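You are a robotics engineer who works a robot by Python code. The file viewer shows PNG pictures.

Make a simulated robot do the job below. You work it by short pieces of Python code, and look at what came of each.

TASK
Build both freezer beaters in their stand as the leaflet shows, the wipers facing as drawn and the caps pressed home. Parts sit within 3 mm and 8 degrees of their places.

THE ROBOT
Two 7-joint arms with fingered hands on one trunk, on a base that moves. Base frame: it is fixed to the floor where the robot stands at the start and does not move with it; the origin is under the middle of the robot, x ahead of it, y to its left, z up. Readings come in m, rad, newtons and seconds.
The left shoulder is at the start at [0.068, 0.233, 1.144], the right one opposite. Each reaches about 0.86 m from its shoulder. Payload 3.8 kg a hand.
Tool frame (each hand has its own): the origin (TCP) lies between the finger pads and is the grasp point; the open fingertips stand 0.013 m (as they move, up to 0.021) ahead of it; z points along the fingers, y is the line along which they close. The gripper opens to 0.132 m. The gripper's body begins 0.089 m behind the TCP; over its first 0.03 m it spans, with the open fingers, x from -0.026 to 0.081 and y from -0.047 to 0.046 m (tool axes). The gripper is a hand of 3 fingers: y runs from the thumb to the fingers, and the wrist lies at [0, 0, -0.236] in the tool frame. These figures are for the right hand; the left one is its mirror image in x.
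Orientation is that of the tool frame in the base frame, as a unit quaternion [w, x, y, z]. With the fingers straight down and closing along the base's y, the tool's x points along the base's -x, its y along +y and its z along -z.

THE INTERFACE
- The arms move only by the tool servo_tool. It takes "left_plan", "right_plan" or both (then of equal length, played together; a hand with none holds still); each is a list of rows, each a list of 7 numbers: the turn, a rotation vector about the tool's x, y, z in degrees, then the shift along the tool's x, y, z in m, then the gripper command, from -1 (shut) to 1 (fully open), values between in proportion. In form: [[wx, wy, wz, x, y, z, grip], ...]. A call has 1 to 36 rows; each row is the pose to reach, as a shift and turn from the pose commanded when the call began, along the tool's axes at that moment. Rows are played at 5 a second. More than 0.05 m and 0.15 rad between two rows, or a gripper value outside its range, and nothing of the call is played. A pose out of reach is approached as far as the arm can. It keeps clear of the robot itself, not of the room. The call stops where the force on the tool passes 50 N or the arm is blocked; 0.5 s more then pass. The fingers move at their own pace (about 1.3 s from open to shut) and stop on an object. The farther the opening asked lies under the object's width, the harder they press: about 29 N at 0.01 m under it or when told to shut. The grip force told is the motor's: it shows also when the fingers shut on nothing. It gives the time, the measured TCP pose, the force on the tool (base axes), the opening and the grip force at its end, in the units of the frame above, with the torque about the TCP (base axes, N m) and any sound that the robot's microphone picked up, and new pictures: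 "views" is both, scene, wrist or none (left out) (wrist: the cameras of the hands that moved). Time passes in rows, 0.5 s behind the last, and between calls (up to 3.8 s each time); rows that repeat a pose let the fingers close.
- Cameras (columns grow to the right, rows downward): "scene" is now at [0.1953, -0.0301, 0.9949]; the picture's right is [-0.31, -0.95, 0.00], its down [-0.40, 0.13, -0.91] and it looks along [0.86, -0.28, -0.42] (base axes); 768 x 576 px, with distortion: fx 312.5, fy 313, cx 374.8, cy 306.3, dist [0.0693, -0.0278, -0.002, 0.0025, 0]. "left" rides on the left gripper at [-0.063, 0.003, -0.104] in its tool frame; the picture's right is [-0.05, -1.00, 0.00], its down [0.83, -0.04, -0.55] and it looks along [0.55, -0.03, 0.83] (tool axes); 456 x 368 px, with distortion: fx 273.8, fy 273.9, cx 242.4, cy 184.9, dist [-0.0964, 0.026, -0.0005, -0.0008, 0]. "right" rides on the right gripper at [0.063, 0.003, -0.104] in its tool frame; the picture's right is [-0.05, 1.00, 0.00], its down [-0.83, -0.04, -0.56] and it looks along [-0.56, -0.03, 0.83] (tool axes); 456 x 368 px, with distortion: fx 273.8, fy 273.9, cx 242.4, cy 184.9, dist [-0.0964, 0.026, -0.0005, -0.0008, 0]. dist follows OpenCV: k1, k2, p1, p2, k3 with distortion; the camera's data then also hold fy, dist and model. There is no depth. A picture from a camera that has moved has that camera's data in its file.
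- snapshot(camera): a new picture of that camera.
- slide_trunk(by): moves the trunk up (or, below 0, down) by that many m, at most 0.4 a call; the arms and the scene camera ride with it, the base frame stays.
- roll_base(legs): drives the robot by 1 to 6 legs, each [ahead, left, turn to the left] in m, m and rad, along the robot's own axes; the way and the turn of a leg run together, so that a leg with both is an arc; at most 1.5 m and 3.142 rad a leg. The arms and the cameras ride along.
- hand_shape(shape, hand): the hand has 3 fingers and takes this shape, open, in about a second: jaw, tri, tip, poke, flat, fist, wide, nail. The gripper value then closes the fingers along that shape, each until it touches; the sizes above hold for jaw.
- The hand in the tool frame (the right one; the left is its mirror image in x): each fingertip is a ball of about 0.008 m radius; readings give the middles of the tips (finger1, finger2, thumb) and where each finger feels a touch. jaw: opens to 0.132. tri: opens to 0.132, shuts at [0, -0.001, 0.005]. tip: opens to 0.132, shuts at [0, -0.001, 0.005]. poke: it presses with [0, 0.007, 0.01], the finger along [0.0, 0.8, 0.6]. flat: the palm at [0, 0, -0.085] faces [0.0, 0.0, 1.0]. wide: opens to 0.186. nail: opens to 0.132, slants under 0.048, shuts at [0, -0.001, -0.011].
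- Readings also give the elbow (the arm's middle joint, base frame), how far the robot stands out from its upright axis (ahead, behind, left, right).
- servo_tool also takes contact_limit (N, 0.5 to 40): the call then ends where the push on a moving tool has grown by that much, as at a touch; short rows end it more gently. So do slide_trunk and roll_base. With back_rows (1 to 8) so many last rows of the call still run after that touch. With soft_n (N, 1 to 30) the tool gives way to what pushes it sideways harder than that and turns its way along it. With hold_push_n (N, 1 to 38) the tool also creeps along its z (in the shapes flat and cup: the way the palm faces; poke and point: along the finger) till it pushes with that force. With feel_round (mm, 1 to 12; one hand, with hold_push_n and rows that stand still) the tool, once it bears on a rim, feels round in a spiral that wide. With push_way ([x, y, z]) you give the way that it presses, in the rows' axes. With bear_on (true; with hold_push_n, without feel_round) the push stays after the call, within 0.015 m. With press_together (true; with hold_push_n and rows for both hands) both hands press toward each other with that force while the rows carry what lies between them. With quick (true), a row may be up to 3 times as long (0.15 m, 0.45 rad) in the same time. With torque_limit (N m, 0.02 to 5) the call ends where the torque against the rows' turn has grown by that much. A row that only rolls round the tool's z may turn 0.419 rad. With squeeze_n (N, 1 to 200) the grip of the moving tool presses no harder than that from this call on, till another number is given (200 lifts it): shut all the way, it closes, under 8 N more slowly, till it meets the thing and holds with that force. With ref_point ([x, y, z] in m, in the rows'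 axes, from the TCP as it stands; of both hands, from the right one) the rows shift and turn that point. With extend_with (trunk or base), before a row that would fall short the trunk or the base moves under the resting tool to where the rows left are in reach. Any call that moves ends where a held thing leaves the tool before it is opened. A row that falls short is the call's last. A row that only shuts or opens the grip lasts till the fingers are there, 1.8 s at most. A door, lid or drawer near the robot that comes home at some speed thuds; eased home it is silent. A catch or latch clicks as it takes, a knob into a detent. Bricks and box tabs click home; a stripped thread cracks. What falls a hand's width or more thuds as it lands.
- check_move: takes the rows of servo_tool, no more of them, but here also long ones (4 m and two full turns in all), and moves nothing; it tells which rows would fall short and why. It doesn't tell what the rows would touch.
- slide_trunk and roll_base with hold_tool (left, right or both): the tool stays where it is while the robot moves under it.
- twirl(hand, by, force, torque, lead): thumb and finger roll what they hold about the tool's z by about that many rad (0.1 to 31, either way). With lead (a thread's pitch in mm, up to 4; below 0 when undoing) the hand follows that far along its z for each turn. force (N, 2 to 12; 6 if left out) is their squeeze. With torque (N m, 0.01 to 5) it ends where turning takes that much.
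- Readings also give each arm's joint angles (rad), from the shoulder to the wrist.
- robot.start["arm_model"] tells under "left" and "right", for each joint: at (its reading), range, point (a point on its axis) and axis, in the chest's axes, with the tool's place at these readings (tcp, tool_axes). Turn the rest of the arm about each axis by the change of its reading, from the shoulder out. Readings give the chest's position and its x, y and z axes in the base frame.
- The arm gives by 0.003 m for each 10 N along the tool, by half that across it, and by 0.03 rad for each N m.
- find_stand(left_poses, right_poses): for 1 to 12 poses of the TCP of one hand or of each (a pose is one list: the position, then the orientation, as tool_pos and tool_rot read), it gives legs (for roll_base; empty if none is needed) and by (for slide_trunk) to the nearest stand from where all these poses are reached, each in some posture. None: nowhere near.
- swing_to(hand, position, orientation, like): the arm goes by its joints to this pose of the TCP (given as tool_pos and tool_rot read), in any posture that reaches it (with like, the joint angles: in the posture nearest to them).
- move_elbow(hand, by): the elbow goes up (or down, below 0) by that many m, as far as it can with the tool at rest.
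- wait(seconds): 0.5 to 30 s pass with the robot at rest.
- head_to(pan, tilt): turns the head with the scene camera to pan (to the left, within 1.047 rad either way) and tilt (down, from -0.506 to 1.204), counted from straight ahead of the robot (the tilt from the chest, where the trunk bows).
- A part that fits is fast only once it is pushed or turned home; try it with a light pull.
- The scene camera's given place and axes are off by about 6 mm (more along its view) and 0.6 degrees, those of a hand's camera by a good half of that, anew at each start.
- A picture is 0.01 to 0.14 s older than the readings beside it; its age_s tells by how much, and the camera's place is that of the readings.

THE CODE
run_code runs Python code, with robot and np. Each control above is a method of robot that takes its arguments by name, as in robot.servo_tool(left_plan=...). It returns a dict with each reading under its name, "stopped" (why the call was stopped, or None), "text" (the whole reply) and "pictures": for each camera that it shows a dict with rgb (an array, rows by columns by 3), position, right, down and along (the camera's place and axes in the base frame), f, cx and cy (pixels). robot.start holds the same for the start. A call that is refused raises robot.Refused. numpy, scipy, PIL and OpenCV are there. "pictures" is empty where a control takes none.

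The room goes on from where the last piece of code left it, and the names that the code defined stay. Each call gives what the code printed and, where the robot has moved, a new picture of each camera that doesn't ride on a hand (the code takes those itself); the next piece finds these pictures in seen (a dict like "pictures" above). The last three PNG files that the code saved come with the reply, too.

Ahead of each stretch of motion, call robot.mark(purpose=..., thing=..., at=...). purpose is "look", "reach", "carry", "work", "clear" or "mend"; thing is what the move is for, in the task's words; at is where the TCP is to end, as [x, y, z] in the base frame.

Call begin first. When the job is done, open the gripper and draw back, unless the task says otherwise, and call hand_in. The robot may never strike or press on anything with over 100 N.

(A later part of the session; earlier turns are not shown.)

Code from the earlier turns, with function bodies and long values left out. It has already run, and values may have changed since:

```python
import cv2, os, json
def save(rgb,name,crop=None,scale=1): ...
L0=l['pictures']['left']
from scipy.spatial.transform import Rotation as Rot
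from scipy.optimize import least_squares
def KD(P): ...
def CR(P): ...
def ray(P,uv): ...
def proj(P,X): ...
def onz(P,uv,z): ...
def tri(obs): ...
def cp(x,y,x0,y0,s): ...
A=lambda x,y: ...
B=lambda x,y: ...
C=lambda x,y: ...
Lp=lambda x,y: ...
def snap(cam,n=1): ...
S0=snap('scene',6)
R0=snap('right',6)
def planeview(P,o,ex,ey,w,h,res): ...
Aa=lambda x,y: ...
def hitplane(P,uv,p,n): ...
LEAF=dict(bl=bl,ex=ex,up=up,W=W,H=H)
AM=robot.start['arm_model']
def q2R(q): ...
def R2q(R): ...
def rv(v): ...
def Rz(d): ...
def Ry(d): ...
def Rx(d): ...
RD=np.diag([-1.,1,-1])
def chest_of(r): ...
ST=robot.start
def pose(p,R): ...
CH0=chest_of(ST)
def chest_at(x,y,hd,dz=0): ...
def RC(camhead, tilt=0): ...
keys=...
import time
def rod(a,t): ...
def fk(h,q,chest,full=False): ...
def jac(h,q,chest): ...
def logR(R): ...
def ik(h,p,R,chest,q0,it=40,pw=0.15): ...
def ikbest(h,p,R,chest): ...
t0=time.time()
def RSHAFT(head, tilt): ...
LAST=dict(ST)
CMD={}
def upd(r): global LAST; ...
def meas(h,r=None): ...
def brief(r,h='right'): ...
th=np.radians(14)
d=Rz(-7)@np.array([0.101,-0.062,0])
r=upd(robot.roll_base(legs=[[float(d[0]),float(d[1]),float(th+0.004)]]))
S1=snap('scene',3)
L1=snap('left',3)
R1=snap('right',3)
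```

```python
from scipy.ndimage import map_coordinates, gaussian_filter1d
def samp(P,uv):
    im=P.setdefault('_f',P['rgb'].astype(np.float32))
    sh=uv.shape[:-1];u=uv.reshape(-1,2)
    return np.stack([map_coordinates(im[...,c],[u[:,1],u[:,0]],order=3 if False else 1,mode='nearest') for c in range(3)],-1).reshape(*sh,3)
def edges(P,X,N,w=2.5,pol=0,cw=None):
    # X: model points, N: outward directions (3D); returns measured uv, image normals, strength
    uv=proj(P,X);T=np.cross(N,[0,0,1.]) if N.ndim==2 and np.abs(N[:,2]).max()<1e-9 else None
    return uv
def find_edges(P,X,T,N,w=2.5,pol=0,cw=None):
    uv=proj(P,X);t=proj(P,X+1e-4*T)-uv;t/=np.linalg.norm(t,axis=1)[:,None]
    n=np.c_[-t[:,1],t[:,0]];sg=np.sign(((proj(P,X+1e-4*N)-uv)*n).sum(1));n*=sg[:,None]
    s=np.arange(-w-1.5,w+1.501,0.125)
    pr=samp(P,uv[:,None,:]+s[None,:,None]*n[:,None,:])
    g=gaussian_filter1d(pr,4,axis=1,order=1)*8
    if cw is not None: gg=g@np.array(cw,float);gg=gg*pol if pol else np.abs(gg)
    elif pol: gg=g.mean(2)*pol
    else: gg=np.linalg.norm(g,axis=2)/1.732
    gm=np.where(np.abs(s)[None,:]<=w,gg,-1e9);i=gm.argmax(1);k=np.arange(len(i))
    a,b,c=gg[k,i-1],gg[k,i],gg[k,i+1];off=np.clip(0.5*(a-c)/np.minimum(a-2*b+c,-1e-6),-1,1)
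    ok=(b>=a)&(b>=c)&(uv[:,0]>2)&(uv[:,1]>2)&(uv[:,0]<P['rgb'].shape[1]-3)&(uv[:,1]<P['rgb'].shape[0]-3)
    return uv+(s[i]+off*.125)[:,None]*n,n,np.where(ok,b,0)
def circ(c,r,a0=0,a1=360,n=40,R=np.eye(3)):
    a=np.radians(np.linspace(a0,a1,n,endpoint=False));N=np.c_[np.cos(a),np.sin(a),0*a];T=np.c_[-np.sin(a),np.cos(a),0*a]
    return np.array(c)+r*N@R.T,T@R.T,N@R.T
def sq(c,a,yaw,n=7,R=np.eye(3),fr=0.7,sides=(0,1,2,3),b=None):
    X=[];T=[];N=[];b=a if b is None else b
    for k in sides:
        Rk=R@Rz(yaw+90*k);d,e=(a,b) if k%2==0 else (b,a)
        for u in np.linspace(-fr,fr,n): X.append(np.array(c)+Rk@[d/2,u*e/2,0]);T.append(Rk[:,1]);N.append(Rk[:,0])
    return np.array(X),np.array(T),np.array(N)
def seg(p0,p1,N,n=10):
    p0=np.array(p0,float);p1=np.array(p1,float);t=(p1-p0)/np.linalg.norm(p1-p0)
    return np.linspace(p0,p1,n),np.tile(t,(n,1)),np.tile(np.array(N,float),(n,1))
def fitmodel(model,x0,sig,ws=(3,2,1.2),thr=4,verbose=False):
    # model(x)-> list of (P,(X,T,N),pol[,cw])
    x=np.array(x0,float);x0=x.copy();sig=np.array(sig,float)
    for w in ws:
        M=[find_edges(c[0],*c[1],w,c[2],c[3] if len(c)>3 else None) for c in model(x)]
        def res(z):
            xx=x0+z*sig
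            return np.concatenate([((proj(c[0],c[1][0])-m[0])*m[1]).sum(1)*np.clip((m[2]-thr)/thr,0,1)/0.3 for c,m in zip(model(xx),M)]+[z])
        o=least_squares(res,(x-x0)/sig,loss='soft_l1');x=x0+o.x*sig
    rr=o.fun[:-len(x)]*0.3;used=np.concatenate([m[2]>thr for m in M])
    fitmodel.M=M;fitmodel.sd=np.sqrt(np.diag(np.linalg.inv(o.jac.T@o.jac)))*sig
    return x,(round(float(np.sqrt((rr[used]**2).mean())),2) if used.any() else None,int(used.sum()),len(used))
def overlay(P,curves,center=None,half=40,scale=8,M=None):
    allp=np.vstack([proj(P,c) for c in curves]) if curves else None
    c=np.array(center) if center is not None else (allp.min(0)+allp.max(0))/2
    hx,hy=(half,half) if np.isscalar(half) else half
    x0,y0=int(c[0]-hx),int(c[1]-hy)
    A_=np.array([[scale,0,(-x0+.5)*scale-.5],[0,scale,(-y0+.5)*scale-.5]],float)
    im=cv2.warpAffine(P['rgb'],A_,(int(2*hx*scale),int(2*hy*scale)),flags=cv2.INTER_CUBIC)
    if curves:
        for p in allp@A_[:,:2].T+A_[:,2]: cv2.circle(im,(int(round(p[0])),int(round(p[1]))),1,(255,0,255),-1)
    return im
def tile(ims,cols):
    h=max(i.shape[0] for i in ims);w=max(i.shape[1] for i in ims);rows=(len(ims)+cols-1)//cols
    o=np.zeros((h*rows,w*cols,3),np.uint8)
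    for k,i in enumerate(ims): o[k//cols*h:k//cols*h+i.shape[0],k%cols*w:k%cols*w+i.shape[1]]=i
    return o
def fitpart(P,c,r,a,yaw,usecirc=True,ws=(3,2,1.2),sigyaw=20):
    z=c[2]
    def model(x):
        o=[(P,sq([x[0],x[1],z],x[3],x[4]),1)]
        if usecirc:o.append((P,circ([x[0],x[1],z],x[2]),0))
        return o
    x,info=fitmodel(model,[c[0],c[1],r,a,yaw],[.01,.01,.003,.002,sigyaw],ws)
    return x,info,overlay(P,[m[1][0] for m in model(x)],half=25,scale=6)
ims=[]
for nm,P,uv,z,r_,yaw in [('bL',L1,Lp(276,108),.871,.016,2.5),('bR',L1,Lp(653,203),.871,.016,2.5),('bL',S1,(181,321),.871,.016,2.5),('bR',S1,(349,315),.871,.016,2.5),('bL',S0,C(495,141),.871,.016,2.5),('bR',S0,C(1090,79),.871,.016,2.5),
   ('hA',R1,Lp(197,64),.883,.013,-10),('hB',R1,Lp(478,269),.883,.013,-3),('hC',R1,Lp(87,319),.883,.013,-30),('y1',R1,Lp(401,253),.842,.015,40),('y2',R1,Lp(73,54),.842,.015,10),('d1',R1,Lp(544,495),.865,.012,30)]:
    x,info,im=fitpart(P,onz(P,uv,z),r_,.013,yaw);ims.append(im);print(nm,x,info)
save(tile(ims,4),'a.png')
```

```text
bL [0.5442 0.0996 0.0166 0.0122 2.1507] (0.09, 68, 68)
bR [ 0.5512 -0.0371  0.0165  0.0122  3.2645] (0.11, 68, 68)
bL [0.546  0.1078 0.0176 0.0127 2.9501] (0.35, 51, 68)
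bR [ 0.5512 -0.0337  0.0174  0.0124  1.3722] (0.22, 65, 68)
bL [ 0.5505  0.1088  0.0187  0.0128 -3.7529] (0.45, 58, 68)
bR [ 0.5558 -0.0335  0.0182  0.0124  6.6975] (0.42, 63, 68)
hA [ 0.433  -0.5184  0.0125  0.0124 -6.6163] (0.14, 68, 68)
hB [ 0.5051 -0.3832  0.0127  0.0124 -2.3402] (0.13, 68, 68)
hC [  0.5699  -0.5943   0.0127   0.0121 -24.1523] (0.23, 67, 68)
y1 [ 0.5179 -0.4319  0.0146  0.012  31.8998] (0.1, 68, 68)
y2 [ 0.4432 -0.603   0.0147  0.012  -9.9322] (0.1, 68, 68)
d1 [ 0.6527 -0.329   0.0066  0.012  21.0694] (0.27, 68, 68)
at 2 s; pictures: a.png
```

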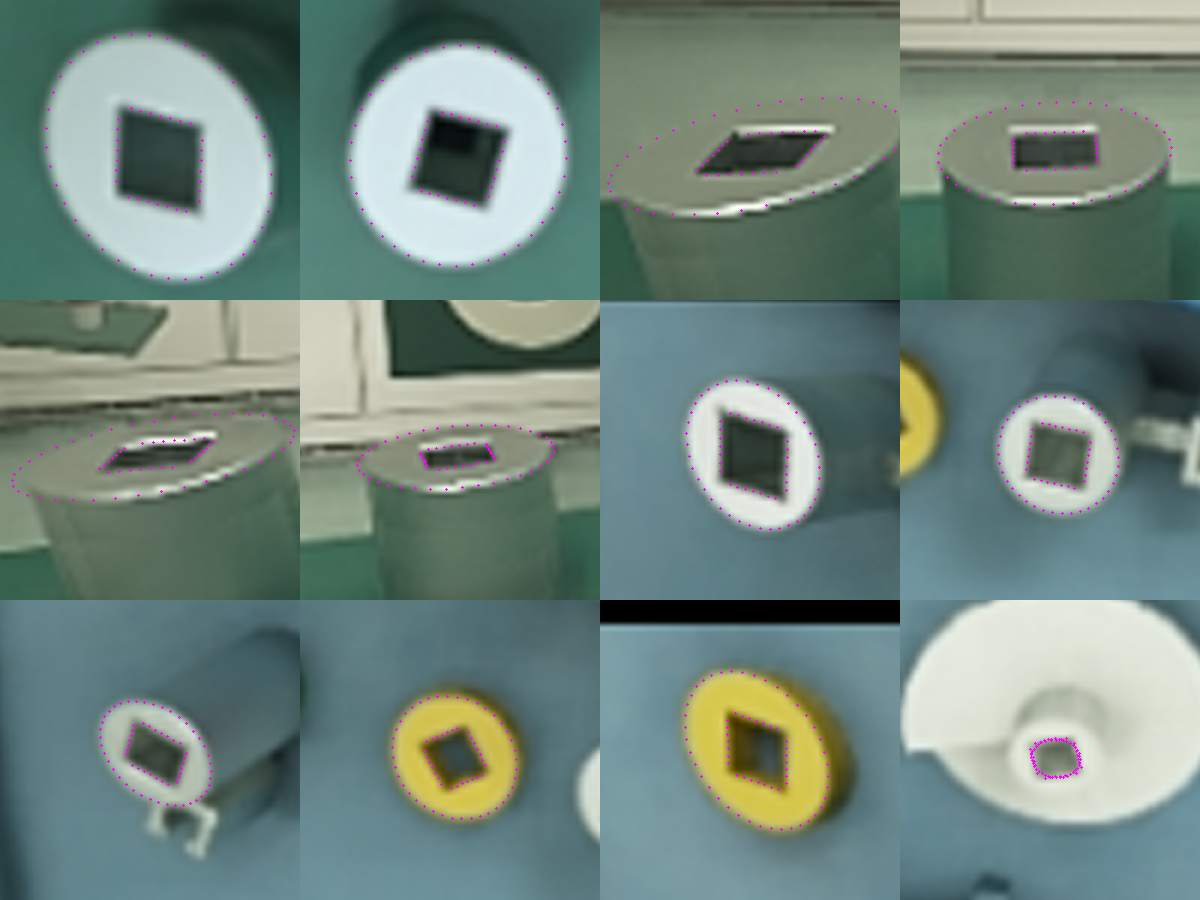

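```python
for h in ('left','right'): CMD[h]=meas(h)
GR={'left':1.0,'right':1.0}
def gw(w): return float(np.clip(w/0.132*2-1,-1,1))
def path(start,wps,g0,vmax=0.04,wmax=0.125,ramp=2.0,blend=0.05,nmin=2,n=None):
    # wps: list of (p,R,grip or None); rounded corners; returns list of (p,R,g)
    Ps=[np.array(start[0],float)];Rs=[start[1]];Gs=[g0]
    for w in wps:
        Ps.append(np.array(w[0],float));Rs.append(w[1] if w[1] is not None else Rs[-1]);Gs.append(w[2] if len(w)>2 and w[2] is not None else Gs[-1])
    m=len(Ps)-1;Ln=[max(np.linalg.norm(Ps[i+1]-Ps[i]),0.3*np.linalg.norm(logR(Rs[i].T@Rs[i+1])),1e-6) for i in range(m)]
    def lerp(a,b,t): return (a[0]+(b[0]-a[0])*t,a[1]@rv(Rot.from_matrix(a[1].T@b[1]).as_rotvec()*t),a[2]+(b[2]-a[2])*t)
    N=list(zip(Ps,Rs,Gs));D=[N[0]]
    for i in range(m):
        t0=0 if i==0 else min(blend/Ln[i],.5);t1=1 if i==m-1 else 1-min(blend/Ln[i],.5)
        for t in np.linspace(t0,t1,40)[1:]: D.append(lerp(N[i],N[i+1],t))
        if i<m-1:
            a=D[-1];c=lerp(N[i+1],N[i+2],min(blend/Ln[i+1],.5))
            for t in np.linspace(0,1,20)[1:]: D.append(lerp(lerp(a,N[i+1],t),lerp(N[i+1],c,t),t))
    ds=[max(np.linalg.norm(D[i+1][0]-D[i][0])/vmax,Rot.from_matrix(D[i][1].T@D[i+1][1]).magnitude()/wmax,1e-9) for i in range(len(D)-1)]
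    s=np.r_[0,np.cumsum(ds)];T=max(int(np.ceil(s[-1]+ramp)),nmin) if n is None else n
    tt=np.linspace(0,T,2000);rp=max(min(ramp,T/2),1e-6);v=np.minimum(1,np.minimum(tt,T-tt)/rp+1e-6);c=np.cumsum(v);c=(c-c[0])/(c[-1]-c[0])
    out=[]
    for k in range(1,T+1):
        sk=np.interp(k,tt,c)*s[-1];i=min(np.searchsorted(s,sk,side='right')-1,len(D)-2)
        out.append(lerp(D[i],D[i+1],np.clip((sk-s[i])/(s[i+1]-s[i]),0,1)))
    out[-1]=N[-1]
    return out
def torows(start,pts):
    p0,R0_=start;rows=[];prev=np.zeros(3)
    for p,R,g in pts:
        w=Rot.from_matrix(R0_.T@R).as_rotvec();a=np.linalg.norm(w)
        if a>1e-6:
            w2=w*(a-2*np.pi)/a
            if np.linalg.norm(w2-prev)<np.linalg.norm(w-prev): w=w2
        prev=w
        rows.append([float(x) for x in np.r_[np.degrees(w),R0_.T@(p-p0),np.clip(g,-1,1)]])
    return rows
LOG=[]
def play(right=None,left=None,**kw):
    plans={h:p for h,p in (('right',right),('left',left)) if p}
    n=max(len(p) for p in plans.values())
    for h in plans: plans[h]=list(plans[h])+[plans[h][-1]]*(n-len(plans[h]))
    r=robot.servo_tool(**{h+'_plan':torows(CMD[h],p) for h,p in plans.items()},**kw);upd(r)
    for h,p in plans.items():
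        mp,mR=meas(h);tp,tR,g=p[-1];GR[h]=g
        ep=mp-tp;er=np.degrees(Rot.from_matrix(mR@tR.T).as_rotvec())
        LOG.append((h,tp,tR,r))
        print(h,'t',r['time_s'],'stop:',r['stopped'],'| pos',mp,'err mm',np.round(ep*1e3,1),'deg',np.round(er,2),'F',r[h+'_wrist_force'],'T',r[h+'_ft_torque'],'w',r[h+'_width'],'gf',r[h+'_grip_force'],'elbow',r[h+'_elbow'],'q',r[h+'_joint angles'])
        special=any(k in kw for k in ('hold_push_n','soft_n'))
        if r['stopped'] or special or np.linalg.norm(ep)>0.006 or np.linalg.norm(er)>2: CMD[h]=(mp,mR)
        else: CMD[h]=(tp,tR)
    extra=[l for l in r['text'].split('\n') if not any(l.startswith(k) for k in ('left_tool','left_wrist','left_ft','left_width','left_grip','left_shape','left_fingertips','left_joint','left_elbow','right_tool','right_wrist','right_ft','right_width','right_grip','right_shape','right_fingertips','right_joint','right_elbow','time_s','trunk travel','robot x','stands out','chest','head pan'))]
    if extra: print('  >>',' | '.join(extra))
    return r
def plan(h,wps,**kw): return path(CMD[h],wps,GR[h],**kw)
def check(right=None,left=None):
    plans={h:p for h,p in (('right',right),('left',left)) if p}
    n=max(len(p) for p in plans.values())
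    for h in plans: plans[h]=list(plans[h])+[plans[h][-1]]*(n-len(plans[h]))
    idx=list(range(n)) if n<=36 else [int(round(x)) for x in np.linspace(0,n-1,36)]
    print(n,'rows:',robot.check_move(**{h+'_plan':torows(CMD[h],[p[i] for i in idx]) for h,p in plans.items()})['text'])
# shafts from the two right-camera views and the scene
for nm,obs in {'tip1':[(R0,B(558,888)),(R1,Lp(289,525))],'end1':[(R0,B(1178,912)),(R1,Lp(599,602))],'tip2':[(R0,B(566,961)),(R1,Lp(286,573))],'end2':[(R0,B(1160,985)),(R1,Lp(581,641))]}.items(): print(nm,*tri(obs))
# left park pose: its camera faces the stand from the left
camL=np.array([0.40,0.37,1.06]);RL=Rz(-65-180)@RD@Ry(0)
RL=rv(np.radians(46)*(Rz(-65)@np.array([0,-1.,0])))@(Rz(115)@RD)
print('left cam looks',RL@[0.5545,-0.03,0.832]);pL=camL-RL@[-0.063,0.003,-0.104];print(pL)
pl=plan('left',[(pL,RL,gw(0.085))])
Rg1=RC(-96.4,15);g1=np.array([0.746,-0.396,0.847])
pr=plan('right',[(g1+[0,-0.015,0.075],Rg1,gw(0.034))],n=len(pl))
check(pr,pl)
```

```text
tip1 [ 0.7252 -0.5046  0.8507] [array([ 0.4, -0.1]), array([-0.5,  0.1])]
end1 [ 0.7607 -0.2728  0.8451] [array([0.1, 0. ]), array([-0.1, -0. ])]
tip2 [ 0.7766 -0.5116  0.8477] [array([ 0.3, -0.1]), array([-0.4,  0.1])]
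end2 [ 0.8011 -0.2793  0.8504] [array([-0.1, -0. ]), array([0.1, 0. ])]
left cam looks [ 0.4429 -0.8788 -0.1791]
[0.4528 0.2638 1.0331]
18 rows: every row is in reach
left fingertips at the last pose, as now bent (base frame): [[0.384, 0.237, 1.02], [0.391, 0.222, 1.038], [0.522, 0.293, 1.03]]
right fingertips at the last pose, as now bent (base frame): [[0.671, -0.413, 0.912], [0.674, -0.39, 0.918], [0.82, -0.418, 0.916]]
at 2 s; pictures: scene
```

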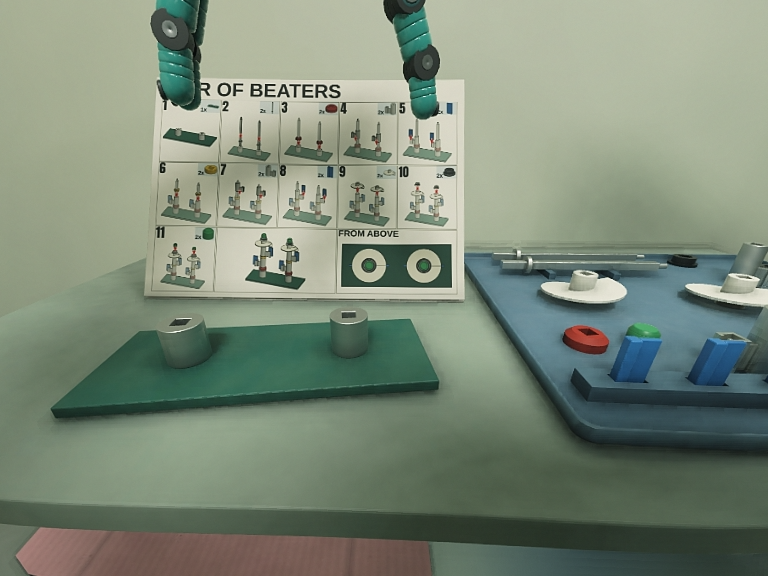

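```python
robot.mark(purpose='reach',thing='near shaft',at=[0.746,-0.396,0.847])
r=play(pr,pl)
R2=snap('right',2);L2=snap('left',2)
for h in ('left','right'):
    P_,R_=fk(h,r[h+'_joint angles'],chest_of(r));print(h,'fk-meas',P_-meas(h)[0],r[h+'_fingertips'])
print(r['chest position'],r['chest axes'],r['trunk travel left (down, up)'])
save(L2['rgb'],'l.png',None,2.5);save(R2['rgb'],'r.png',None,2.5)
```

```text
right t 6.0 stop: None | pos [ 0.746  -0.4105  0.9187] err mm [ 0.   0.5 -3.3] deg [0.14 0.01 0.03] F [0.3, 0.1, -0.6] T [-0.01, 0.0, 0.0] w 0.0337 gf 0.1 elbow [0.4534, -0.4466, 1.2336] q [-0.934, 2.457, 0.616, 0.939, -0.394, 1.194, -0.017]
left t 6.0 stop: None | pos [0.4534 0.265  1.0322] err mm [ 0.6  1.2 -0.9] deg [-0.13 -0.06  0.21] F [-0.6, 0.3, -0.2] T [0.0, 0.03, 0.02] w 0.0845 gf 0.0 elbow [0.0916, 0.5007, 1.2203] q [1.515, 1.876, -1.117, 2.087, -0.635, 0.939, 0.538]
  >> left joints allow a turn about the tool's z of: [3.491, -2.443] | right joints allow a turn about the tool's z of: [3.142, -2.967]
left fk-meas [-0.0001  0.0011  0.0014] [[-0.0125, 0.0513, 0.0051], [0.012, 0.0502, 0.005], [-0.0001, -0.0524, 0.0042]]
right fk-meas [-0.0008  0.0008  0.0003] [[0.0117, 0.0246, 0.0046], [-0.0114, 0.0239, 0.0036], [-0.0006, -0.0222, 0.0021]]
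[0.1247, -0.0535, 1.1284] [[0.9097, 0.2312, -0.3449], [-0.2463, 0.9692, 0.0], [0.3343, 0.0849, 0.9386]] [-0.424, 0.057]
at 6 s; pictures: scene, l.png, r.png
```

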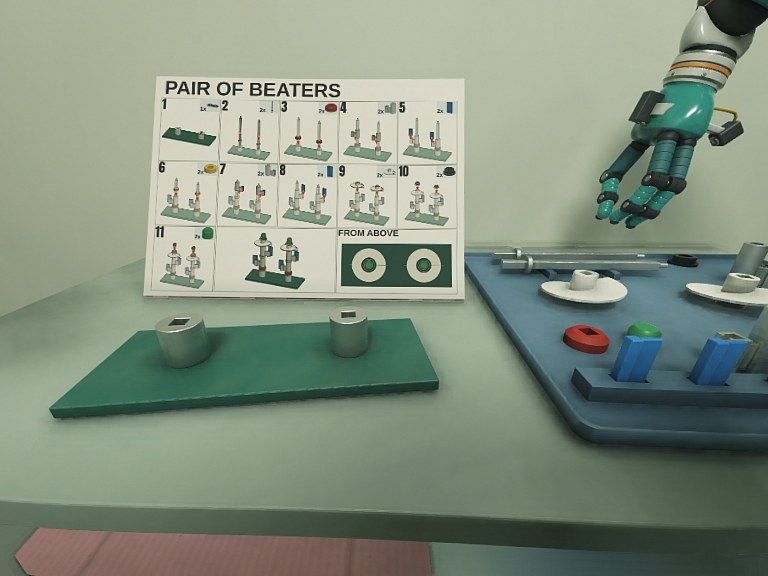

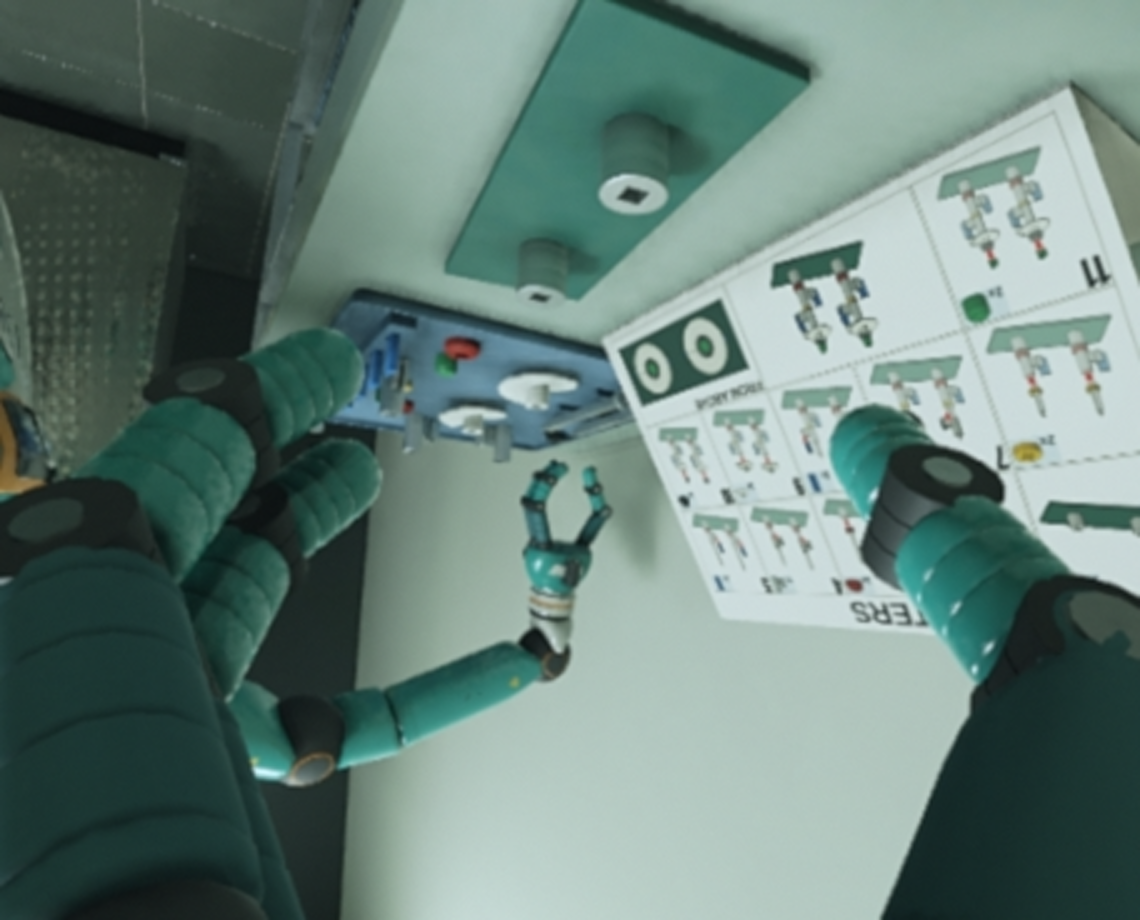

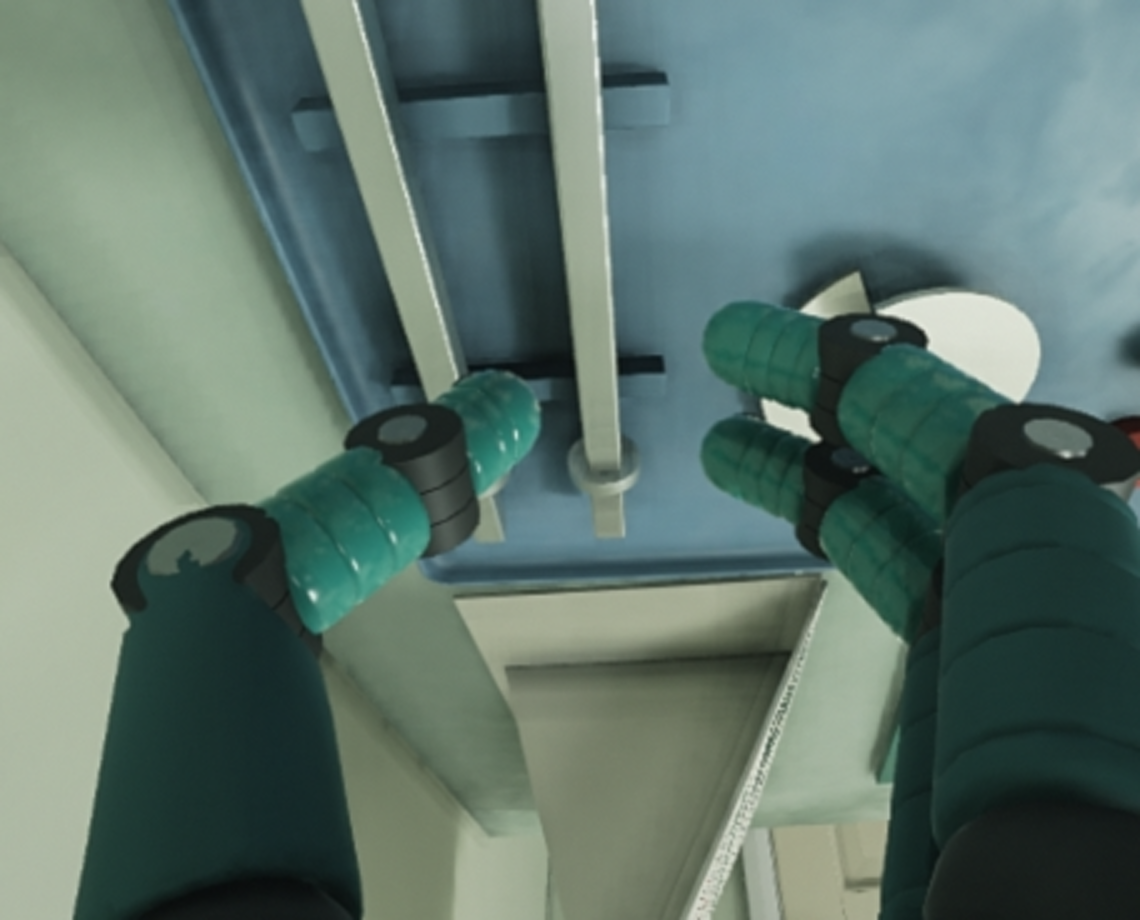

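```python
VIEWS={}
def reg(name,P,cam,r=None):
    P['cam']=cam;P['name']=name;P['r']=r or LAST;VIEWS[name]=P;return P
for n_,P,c_ in [('S0',S0,'scene'),('L0',L0,'left'),('R0',R0,'right')]: reg(n_,P,c_,ST)
S2=seen['scene'];S2=snap('scene',3)
for n_,P,c_ in [('S2',S2,'scene'),('L2',L2,'left'),('R2',R2,'right')]: reg(n_,P,c_,r)
r1={'right_tool_pos':[0.449,-0.3287,1.1207],'right_tool_rot':[0.002,-0.124,0.992,0.0],'left_tool_pos':[0.5391,-0.021,1.0284],'left_tool_rot':[0.0,-0.125,0.992,0.001],'right_fingertips':ST['right_fingertips'],'left_fingertips':ST['left_fingertips']}
for n_,P,c_ in [('S1',S1,'scene'),('L1',L1,'left'),('R1',R1,'right')]: reg(n_,P,c_,r1)
for n_ in ('R0','R1','R2','L0','L1','L2'):
    P=VIEWS[n_];p,R=meas(P['cam'],P['r']);print(n_,R.T@(P['position']-p),np.degrees(Rot.from_matrix(R.T@CR(P)).as_rotvec()))
print(S1['position'],S2['position'],S1['along'],S2['along'])
def sphere_sil(P,c,r_,a0=0,a1=360,n=40):
    d=np.array(c)-P['position'];D=np.linalg.norm(d);d/=D
    u=CR(P)[:,0]-d*(CR(P)[:,0]@d);u/=np.linalg.norm(u);v=np.cross(d,u)
    return circ(np.array(c)-d*r_**2/D,r_*np.sqrt(1-r_**2/D**2),a0,a1,n,np.array([u,v,d]).T)
ims=[]
for P in (R1,R2):
    p,R=meas('right',P['r'])
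    for t in P['r']['right_fingertips']:
        ims.append(overlay(P,[sphere_sil(P,p+R@np.array(t),0.008)[0]],half=35,scale=6))
save(tile(ims,3),'a.png')
Rp=Lp
for z in (0.852,0.855):
  for a,b in [((540,20),(597,20)),((563,250),(610,250)),((583,430),(620,430)),((598,537),(625,537)),((308,20),(352,20)),((400,330),(440,330))]:
    print(z,onz(R2,Rp(*a),z),onz(R2,Rp(*b),z))
```

```text
R0 [ 0.0635  0.0031 -0.1042] [-25.9453 -27.4518  90.1068]
R1 [ 0.0642  0.0041 -0.1021] [-25.781  -27.1463  90.2117]
R2 [ 0.064   0.0052 -0.1026] [-25.9031 -27.2741  90.1253]
L0 [-0.0634  0.0018 -0.1026] [-25.8518  27.2639 -89.9327]
L1 [-0.0645  0.0021 -0.1016] [-25.6462  27.3582 -90.0374]
L2 [-0.0639  0.0018 -0.1015] [-25.8727  27.1806 -90.0016]
[ 0.2977 -0.0411  0.995 ] [ 0.2983 -0.0413  0.9945] [ 0.907  -0.0589 -0.4169] [ 0.9069 -0.0587 -0.4173]
0.852 [ 0.7479 -0.4605  0.852 ] [ 0.737  -0.4587  0.852 ]
0.852 [ 0.7541 -0.4096  0.852 ] [ 0.7427 -0.4077  0.852 ]
0.852 [ 0.7612 -0.3463  0.852 ] [ 0.7498 -0.3442  0.852 ]
0.852 [ 0.7665 -0.2882  0.852 ] [ 0.7565 -0.2863  0.852 ]
0.852 [ 0.7924 -0.4691  0.852 ] [ 0.7839 -0.4674  0.852 ]
0.852 [ 0.8028 -0.3936  0.852 ] [ 0.792  -0.3916  0.852 ]
0.855 [ 0.7476 -0.4613  0.855 ] [ 0.7369 -0.4595  0.855 ]
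0.855 [ 0.7536 -0.4114  0.855 ] [ 0.7425 -0.4095  0.855 ]
0.855 [ 0.7606 -0.3493  0.855 ] [ 0.7494 -0.3473  0.855 ]
0.855 [ 0.7658 -0.2924  0.855 ] [ 0.756  -0.2906  0.855 ]
0.855 [ 0.7911 -0.4697  0.855 ] [ 0.7828 -0.468   0.855 ]
0.855 [ 0.8013 -0.3957  0.855 ] [ 0.7908 -0.3937  0.855 ]
at 6 s; pictures: a.png
```

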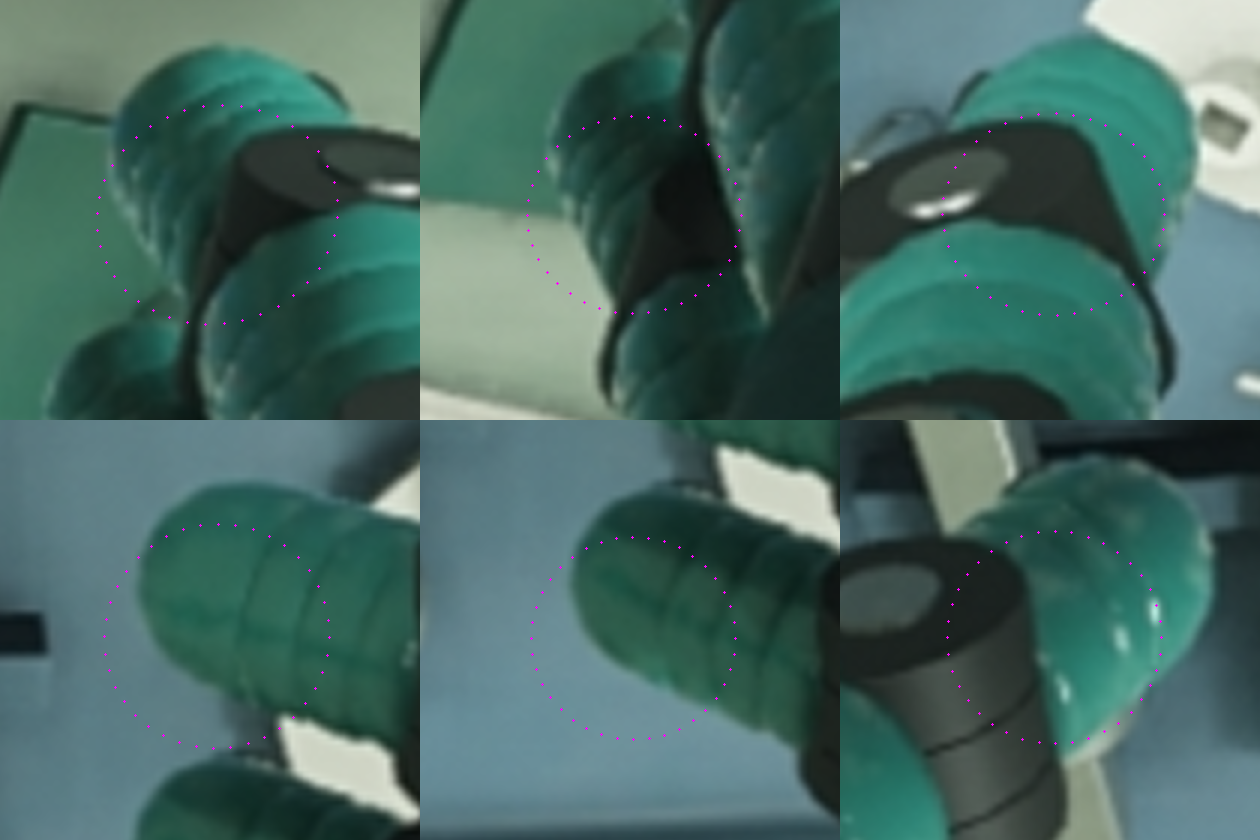

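```python
def rel(Pa,Pb): return CR(Pa).T@(Pb['position']-Pa['position']),np.degrees(Rot.from_matrix(CR(Pa).T@CR(Pb)).as_rotvec())
print(rel(S0,R0),rel(S1,R1));print(rel(S0,L0),rel(S1,L1));print(rel(L0,R0),rel(L1,R1))
a=robot.snapshot(camera='right');print(a.keys());print(a['pictures']['right']['position'],R2['position'],r['pictures'].keys())
ims=[overlay(P,[],center=c,half=20,scale=8) for c in [(52,411),(438,382),(463,80)] for P in (S1,S2)]
save(tile(ims,2),'a.png')
g1_=cv2.cvtColor(S1['rgb'],cv2.COLOR_RGB2GRAY).astype(np.float32);g2_=cv2.cvtColor(S2['rgb'],cv2.COLOR_RGB2GRAY).astype(np.float32)
for (x0,y0,x1,y1) in [(140,160,300,300),(300,160,470,300),(30,300,250,430),(300,300,460,400),(520,270,760,440)]:
    wm=np.eye(2,3,dtype=np.float32);_,wm=cv2.findTransformECC(g1_[y0:y1,x0:x1],g2_[y0:y1,x0:x1],wm,cv2.MOTION_TRANSLATION)
    c=((x0+x1)/2,(y0+y1)/2);X=onz(S1,c,0.86) if c[1]>300 else hitplane(S1,c,LEAF['bl'],np.cross(LEAF['ex'],LEAF['up']))
    print(wm[:,2],proj(S2,X)-proj(S1,X))
```

```text
(array([ 0.2938, -0.2533,  0.0032]), array([-16.7818,  46.1372, 163.1034])) (array([ 0.2932, -0.2513,  0.0023]), array([-16.849 ,  46.1645, 163.1835]))
(array([-0.0579, -0.2485,  0.2162]), array([-97.7774,  -6.4394, -22.9117])) (array([-0.0575, -0.2479,  0.2167]), array([-97.6897,  -6.466 , -23.0618]))
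(array([0.26  , 0.3052, 0.0916]), array([  -0.0034,   96.5044, -144.6589])) (array([0.2576, 0.3064, 0.093 ]), array([   0.1728,   96.3429, -144.5662]))
dict_keys(['stopped', 'text', 'taken', 'pictures'])
[ 0.731  -0.4979  1.001 ] [ 0.731  -0.4979  1.001 ] dict_keys([])
[-0.476  -0.4804] [[-0.347  -0.4168]]
[-0.1362 -0.4601] [[-0.0476 -0.4302]]
[ 0.5188 -0.1991] [[-0.9284 -0.2215]]
[-0.2162 -0.3468] [[-0.1341 -0.2637]]
[ 0.6377 -0.3407] [[ 0.723  -0.2693]]
at 6 s; pictures: a.png
```

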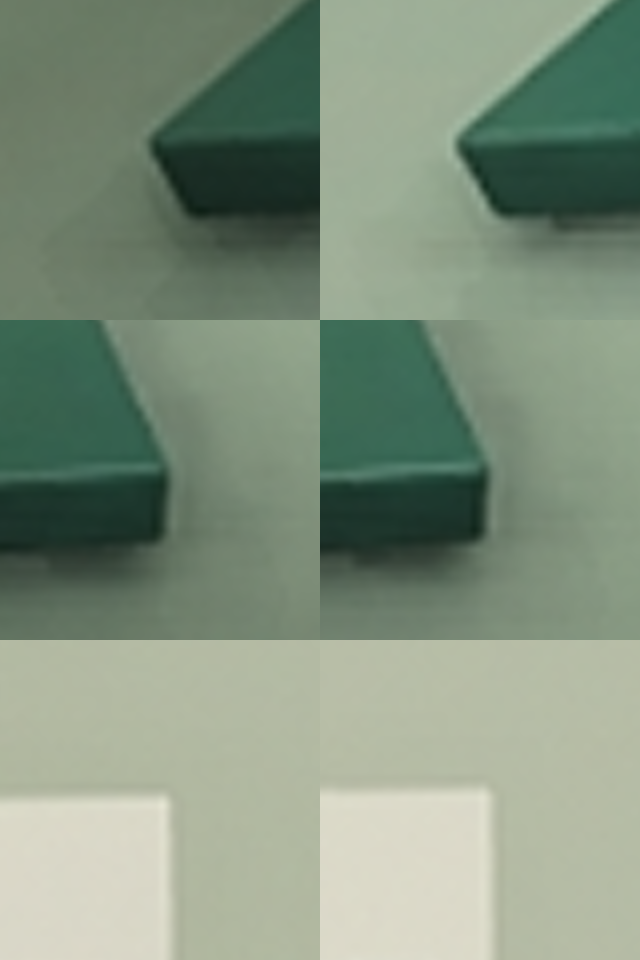

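```python
r1.update({'right_joint angles':ST['right_joint angles'],'left_joint angles':ST['left_joint angles'],'chest position':[0.1246,-0.0537,1.1271],'chest axes':[[0.9102,0.2311,-0.3436],[-0.2462,0.9692,-0.0002],[0.333,0.0848,0.9391]],'head pan, tilt':[-0.314,0.431]})
def orth(M):
    u,_,vt=np.linalg.svd(M);return u@vt
STATES=[]  # (reading, scene pose, hand camera poses)
def addstate(r,S,cams):
    st=dict(r=r,Sp=np.array(S['position']),SR=CR(S),cams={h:(np.array(P['position']),CR(P)) for h,P in cams.items()},head=tuple(r['head pan, tilt']));STATES.append(st)
    for P in list(cams.values())+[S]: P['st']=st
    return st
addstate(ST,S0,{'left':L0,'right':R0});addstate(r1,S1,{'left':L1,'right':R1});addstate(r,S2,{'left':L2,'right':R2})
for st in STATES:
    cp_,cR=chest_of(st['r']);print('chest in scene cam',st['SR'].T@(cp_-st['Sp']),np.degrees(Rot.from_matrix(st['SR'].T@orth(cR)).as_rotvec()))
HEADS={}
def fithead():
    for hd in set(s['head'] for s in STATES):
        ss=[s for s in STATES if s['head']==hd]
        t=np.mean([s['SR'].T@(chest_of(s['r'])[0]-s['Sp']) for s in ss],0);R=orth(sum(s['SR'].T@chest_of(s['r'])[1] for s in ss))
        HEADS[hd]=(t,R)
fithead()
def chest_st(st):
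    t,R=HEADS[st['head']];return st['Sp']+st['SR']@t,st['SR']@R
def toolfk(h,st):
    p,R=fk(h,st['r'][h+'_joint angles'],chest_st(st));return p,orth(R)
for h in ('right','left'):
  for st in STATES:
    p,R=toolfk(h,st);mp,mR=meas(h,st['r']);c=st['cams'][h]
    print(h,'read-fk',np.round((mp-p)*1e3,1),np.round(np.degrees(logR(mR@R.T)),2),'cam in fk tool',R.T@(c[0]-p),np.round(np.degrees(logR(R.T@c[1])),2))
```

```text
chest in scene cam [ 0.0238 -0.0487 -0.2123] [ 58.7319 -87.8569  73.7659]
chest in scene cam [ 0.0238 -0.0484 -0.2113] [ 58.7358 -87.8576  73.7663]
chest in scene cam [ 0.0234 -0.0497 -0.2126] [ 58.6917 -87.8149  73.784 ]
right read-fk [-0.7 -0.8 -0.2] [-0.05  0.15  0.09] cam in fk tool [ 0.064   0.0023 -0.1042] [-25.8  -27.36  90.03]
right read-fk [-0.6 -1.   0.9] [-0.02 -0.18  0.08] cam in fk tool [ 0.0653  0.0033 -0.1028] [-25.88 -27.3   90.08]
right read-fk [ 0.5 -0.6  0.4] [ 0.02 -0.11  0.17] cam in fk tool [ 0.0644  0.0046 -0.103 ] [-25.92 -27.29  89.92]
left read-fk [ 0.3 -0.5 -0.8] [-0.01  0.05  0.05] cam in fk tool [-0.0638  0.0013 -0.1018] [-25.88  27.33 -89.97]
left read-fk [-0.4 -1.2 -0.5] [0.1  0.09 0.04] cam in fk tool [-0.0639  0.0008 -0.101 ] [-25.78  27.33 -90.1 ]
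left read-fk [-0.1 -0.8 -0.8] [ 0.    0.02 -0.04] cam in fk tool [-0.0639  0.0022 -0.1005] [-25.9   27.14 -90.01]
at 6 s; pictures: none, as the robot has not moved
```

```python
OBS=[]  # (view, point name, uv, sigma)
TIPS=[] # (view, tool point, uv)
def fittip(P,h,i,du,arc):
    p,R=toolfk(h,P['st']);t=np.array(P['r'][h+'_fingertips'][i]);c=p+R@t;M=CR(P)
    def model(x): return [(P,sphere_sil(P,c+M[:,0]*x[0]+M[:,1]*x[1],x[2],arc[0],arc[1],24),0)]
    x,info=fitmodel(model,[du[0],du[1],0.0075],[.005,.005,.0003],ws=(4,2,1.2),thr=2)
    uv=proj(P,c+M[:,0]*x[0]+M[:,1]*x[1])[0]
    return t,uv,x,info,overlay(P,[model(x)[0][1][0]],half=28,scale=5)
ims=[]
for P,h,i,du,arc in [(R1,'right',0,(.001,-.0045),(165,290)),(R1,'right',1,(.001,-.0045),(160,280)),(R0,'right',2,(.003,-.005),(235,365)),(R2,'right',0,(.002,-.004),(135,270)),(R2,'right',1,(.002,-.004),(130,265)),(R2,'right',2,(.004,-.005),(250,385)),
   (L0,'left',0,(0,0),(160,280)),(L0,'left',1,(0,0),(250,380)),(L0,'left',2,(0,0),(160,290)),(L2,'left',0,(0,0),(260,400)),(L2,'left',1,(0,0),(260,400)),(L2,'left',2,(0,0),(160,290))]:
    if h=='left' and i==0: arc=(255,385)
    t,uv,x,info,im=fittip(P,h,i,du,arc);ims.append(im);print(P['name'],t,uv,x*1e3,info)
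    TIPS.append((P['name'],t,uv))
save(tile(ims,6),'a.png')
```

```text
R1 [0.0115 0.0742 0.0053] [407.2097 129.916 ] [ 0.0062 -6.1054  6.8462] (0.17, 24, 24)
R1 [-0.0125  0.0736  0.0054] [396.8304 175.1556] [ 1.9821 -6.2781  7.6593] (0.23, 23, 24)
R0 [-0.0005 -0.0746  0.0041] [ 91.2083 163.2821] [ 0.4035 -7.1586  6.3152] (0.53, 19, 24)
R2 [0.0117 0.0246 0.0046] [297.1963 136.8017] [ 1.1286 -4.0974  7.1835] (0.14, 24, 24)
R2 [-0.0114  0.0239  0.0036] [295.2834 181.4324] [ 2.0904 -4.6278  7.3569] (0.11, 24, 24)
R2 [-0.0006 -0.0222  0.0021] [197.5126 165.7128] [ 3.0155 -5.4818  8.3315] (0.23, 20, 24)
L0 [-0.0114  0.0743  0.0057] [ 76.5124 144.534 ] [2.7105 1.4795 7.0019] (0.14, 20, 24)
L0 [0.0127 0.074  0.0047] [ 88.5266 191.5181] [2.09   1.8538 7.9439] (0.49, 20, 24)
L0 [-0.0001 -0.0745  0.0042] [396.8833 183.5664] [0.8333 2.1206 8.6407] (0.44, 20, 24)
L2 [-0.0125  0.0513  0.0051] [127.5781 147.2858] [2.4345 1.775  7.3707] (0.13, 19, 24)
L2 [0.012  0.0502 0.005 ] [135.7811 189.0757] [ 0.9347 -0.6325  6.9994] (0.34, 20, 24)
L2 [-0.0001 -0.0524  0.0042] [349.189  178.8483] [-2.2873 -0.2058  7.9889] (0.15, 24, 24)
at 6 s; pictures: a.png
```

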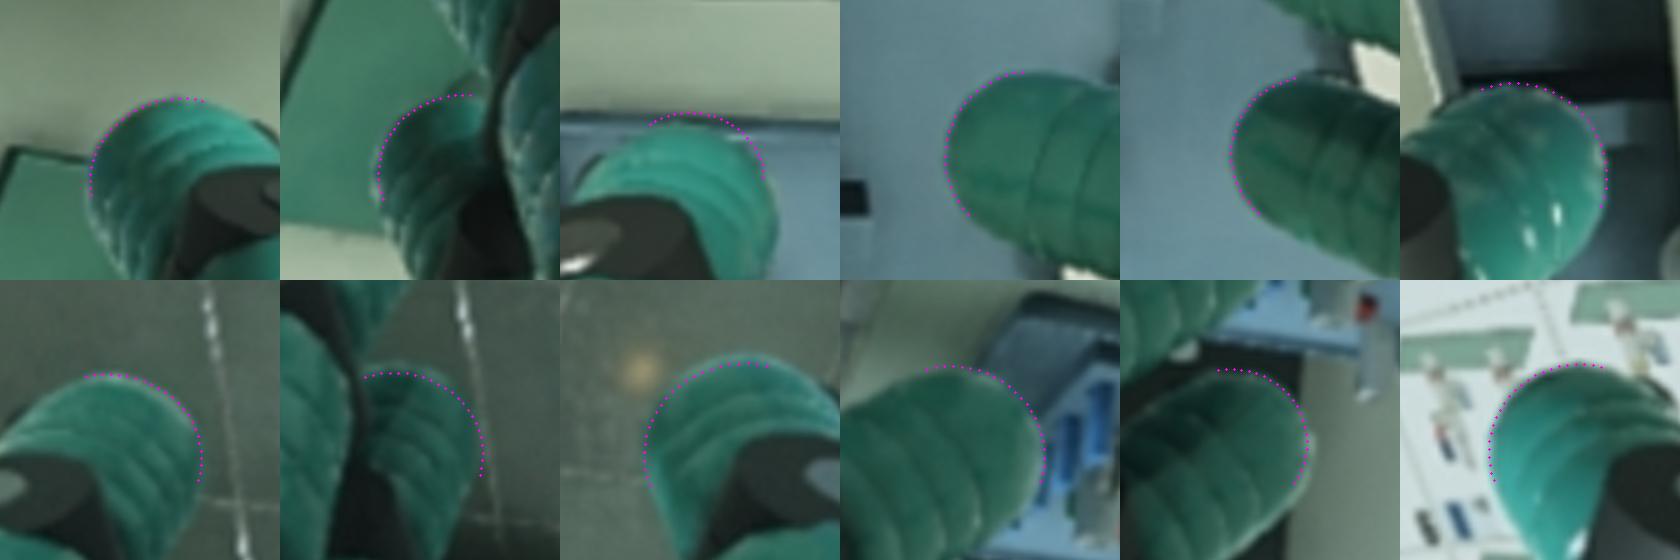

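```python
CAL={'scene':np.zeros(6),'left':np.zeros(6),'right':np.zeros(6)}
MOUNT0={}
for h in ('left','right'):
    ts=[];Rs=[]
    for st in STATES:
        p,R=toolfk(h,st);c=st['cams'][h];ts.append(R.T@(c[0]-p));Rs.append(R.T@c[1])
    MOUNT0[h]=(np.mean(ts,0),orth(sum(Rs)))
def campose(P,cal=None):
    cal=CAL[P['cam']] if cal is None else cal
    if P['cam']=='scene': p,R=P['st']['Sp'],P['st']['SR']
    else:
        if '_tool' not in P: P['_tool']=toolfk(P['cam'],P['st'])
        tp,tR=P['_tool'];t,Rm=MOUNT0[P['cam']];p,R=tp+tR@t,tR@Rm
    return p+R@cal[:3],R@rv(cal[3:])
def setpose(P):
    p,R=campose(P);P['position']=p;P['right'],P['down'],P['along']=R.T
def fitpt(P,X0,curves,ws=(4,2,1.2),thr=3):
    M=CR(P);X0=np.array(X0,float)
    def model(x): return [(P,c[0],*c[1:]) for c in curves(X0+M[:,0]*x[0]+M[:,1]*x[1],x[2])]
    x,info=fitmodel(model,[0,0,0],[.01,.01,.0004],ws,thr)
    return proj(P,X0+M[:,0]*x[0]+M[:,1]*x[1])[0],info,overlay(P,[m[1][0] for m in model(x)],center=proj(P,X0+M[:,0]*x[0]+M[:,1]*x[1])[0],half=24,scale=4)
def m_top(r_,a,yaw,usec=True,uses=True):
    return lambda c,d: ([(circ(c,r_+d),0)] if usec else [])+([(sq(c,a-2*d,yaw),1)] if uses else [])
def m_corner(e1,e2,L=0.02):
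    e1=np.array(e1,float);e2=np.array(e2,float)
    return lambda c,d: [(seg(c+e1*.003,c+e1*L,-e2,8),0),(seg(c+e2*.003,c+e2*L,-e1,8),0)]
ims=[];OBS=[]
def addobs(vn,name,uv,z,curves,sig=0.3,X=None,ws=(3,2,1.2)):
    P=VIEWS[vn];X0=onz(P,uv,z) if X is None else X
    u,info,im=fitpt(P,X0,curves,ws);cv2.putText(im,vn+name,(2,12),0,.45,(255,255,0),1);ims.append(im);OBS.append((vn,name,u,sig));return info
for vn,a,b in [('L1',Lp(276,108),Lp(653,203)),('S2',(180.5,320.5),(349,314.5)),('S0',C(495,140),C(1090,78)),('L2',Lp(633,194),Lp(541,296))]:
    for nm,uv in (('bL',a),('bR',b)): addobs(vn,nm,uv,.868,m_top(.0172,.0126,2.5,True,vn[0]=='L'))
ux=Rz(2.5)[:,0];uy=Rz(2.5)[:,1]
PC={'pFL':(ux,-uy),'pFR':(ux,uy),'pBR':(-ux,uy),'pBL':(-ux,-uy)}
for vn,nm,uv in [('L1','pFL',Lp(150,193)),('L1','pFR',Lp(758,337)),('L1','pBR',Lp(851,95)),('L0','pFR',Lp(714,28)),('L2','pFR',Lp(447,270)),('L2','pBR',Lp(578,299)),('L2','pBL',Lp(808,80)),('R1','pFR',Lp(941,312)),('R1','pBR',Lp(880,458)),
    ('S2','pFL',(50.3,409.5)),('S2','pFR',(438.5,380.5)),('S2','pBR',(411,319)),('S2','pBL',(136.5,330.5)),('S0','pFL',C(62,452)),('S0','pFR',C(1381,235)),('S0','pBR',C(1292,101)),('S0','pBL',C(290,221))]:
    addobs(vn,nm,uv,.836,m_corner(*PC[nm]),0.5,ws=(1.5,1.2))
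for nm,z,r_,yaw,vs in [('hA',.883,.0127,-6.6,[('R1',Lp(197,64)),('R0',B(274,290)),('S0',A(1327,232))]),('hB',.883,.0127,-2.3,[('R1',Lp(478,269)),('R0',B(829,487)),('S0',A(750,209))]),('hC',.883,.0127,-24,[('R1',Lp(87,319)),('R0',B(159,671)),('S0',A(1049,123))]),
    ('y1',.842,.0146,32,[('R1',Lp(401,253)),('R0',B(676,431))]),('y2',.842,.0146,-10,[('R1',Lp(73,54)),('S0',A(1410,326))])]:
    for vn,uv in vs: addobs(vn,nm,uv,z,m_top(r_,.0124,yaw,True,vn[0]!='S'),0.3 if vn[0]!='S' else .5,ws=(2,1.2))
for nm,z,yaw,vs in [('r1',.843,0,[('R1',Lp(675,354)),('R0',B(1224,495)),('L1',Lp(1109,332)),('S2',(591,333)),('S0',A(332,318))]),('r2',.843,-12,[('R1',Lp(227,257)),('R0',B(365,500))]),('d1',.865,21,[('R1',Lp(544,495)),('R0',B(1030,776)),('S2',(586,272)),('S0',A(344,175))]),('d2',.865,-15,[('R1',Lp(283,419)),('R0',B(517,745)),('S0',A(720,156))])]:
    for vn,uv in vs: addobs(vn,nm,uv,z,m_top(0,.0124,yaw,False,True),0.3 if vn[0]!='S' else .6,ws=(2,1.2))
save(tile(ims,9),'a.png')
```

```text
at 6 s; pictures: a.png
```

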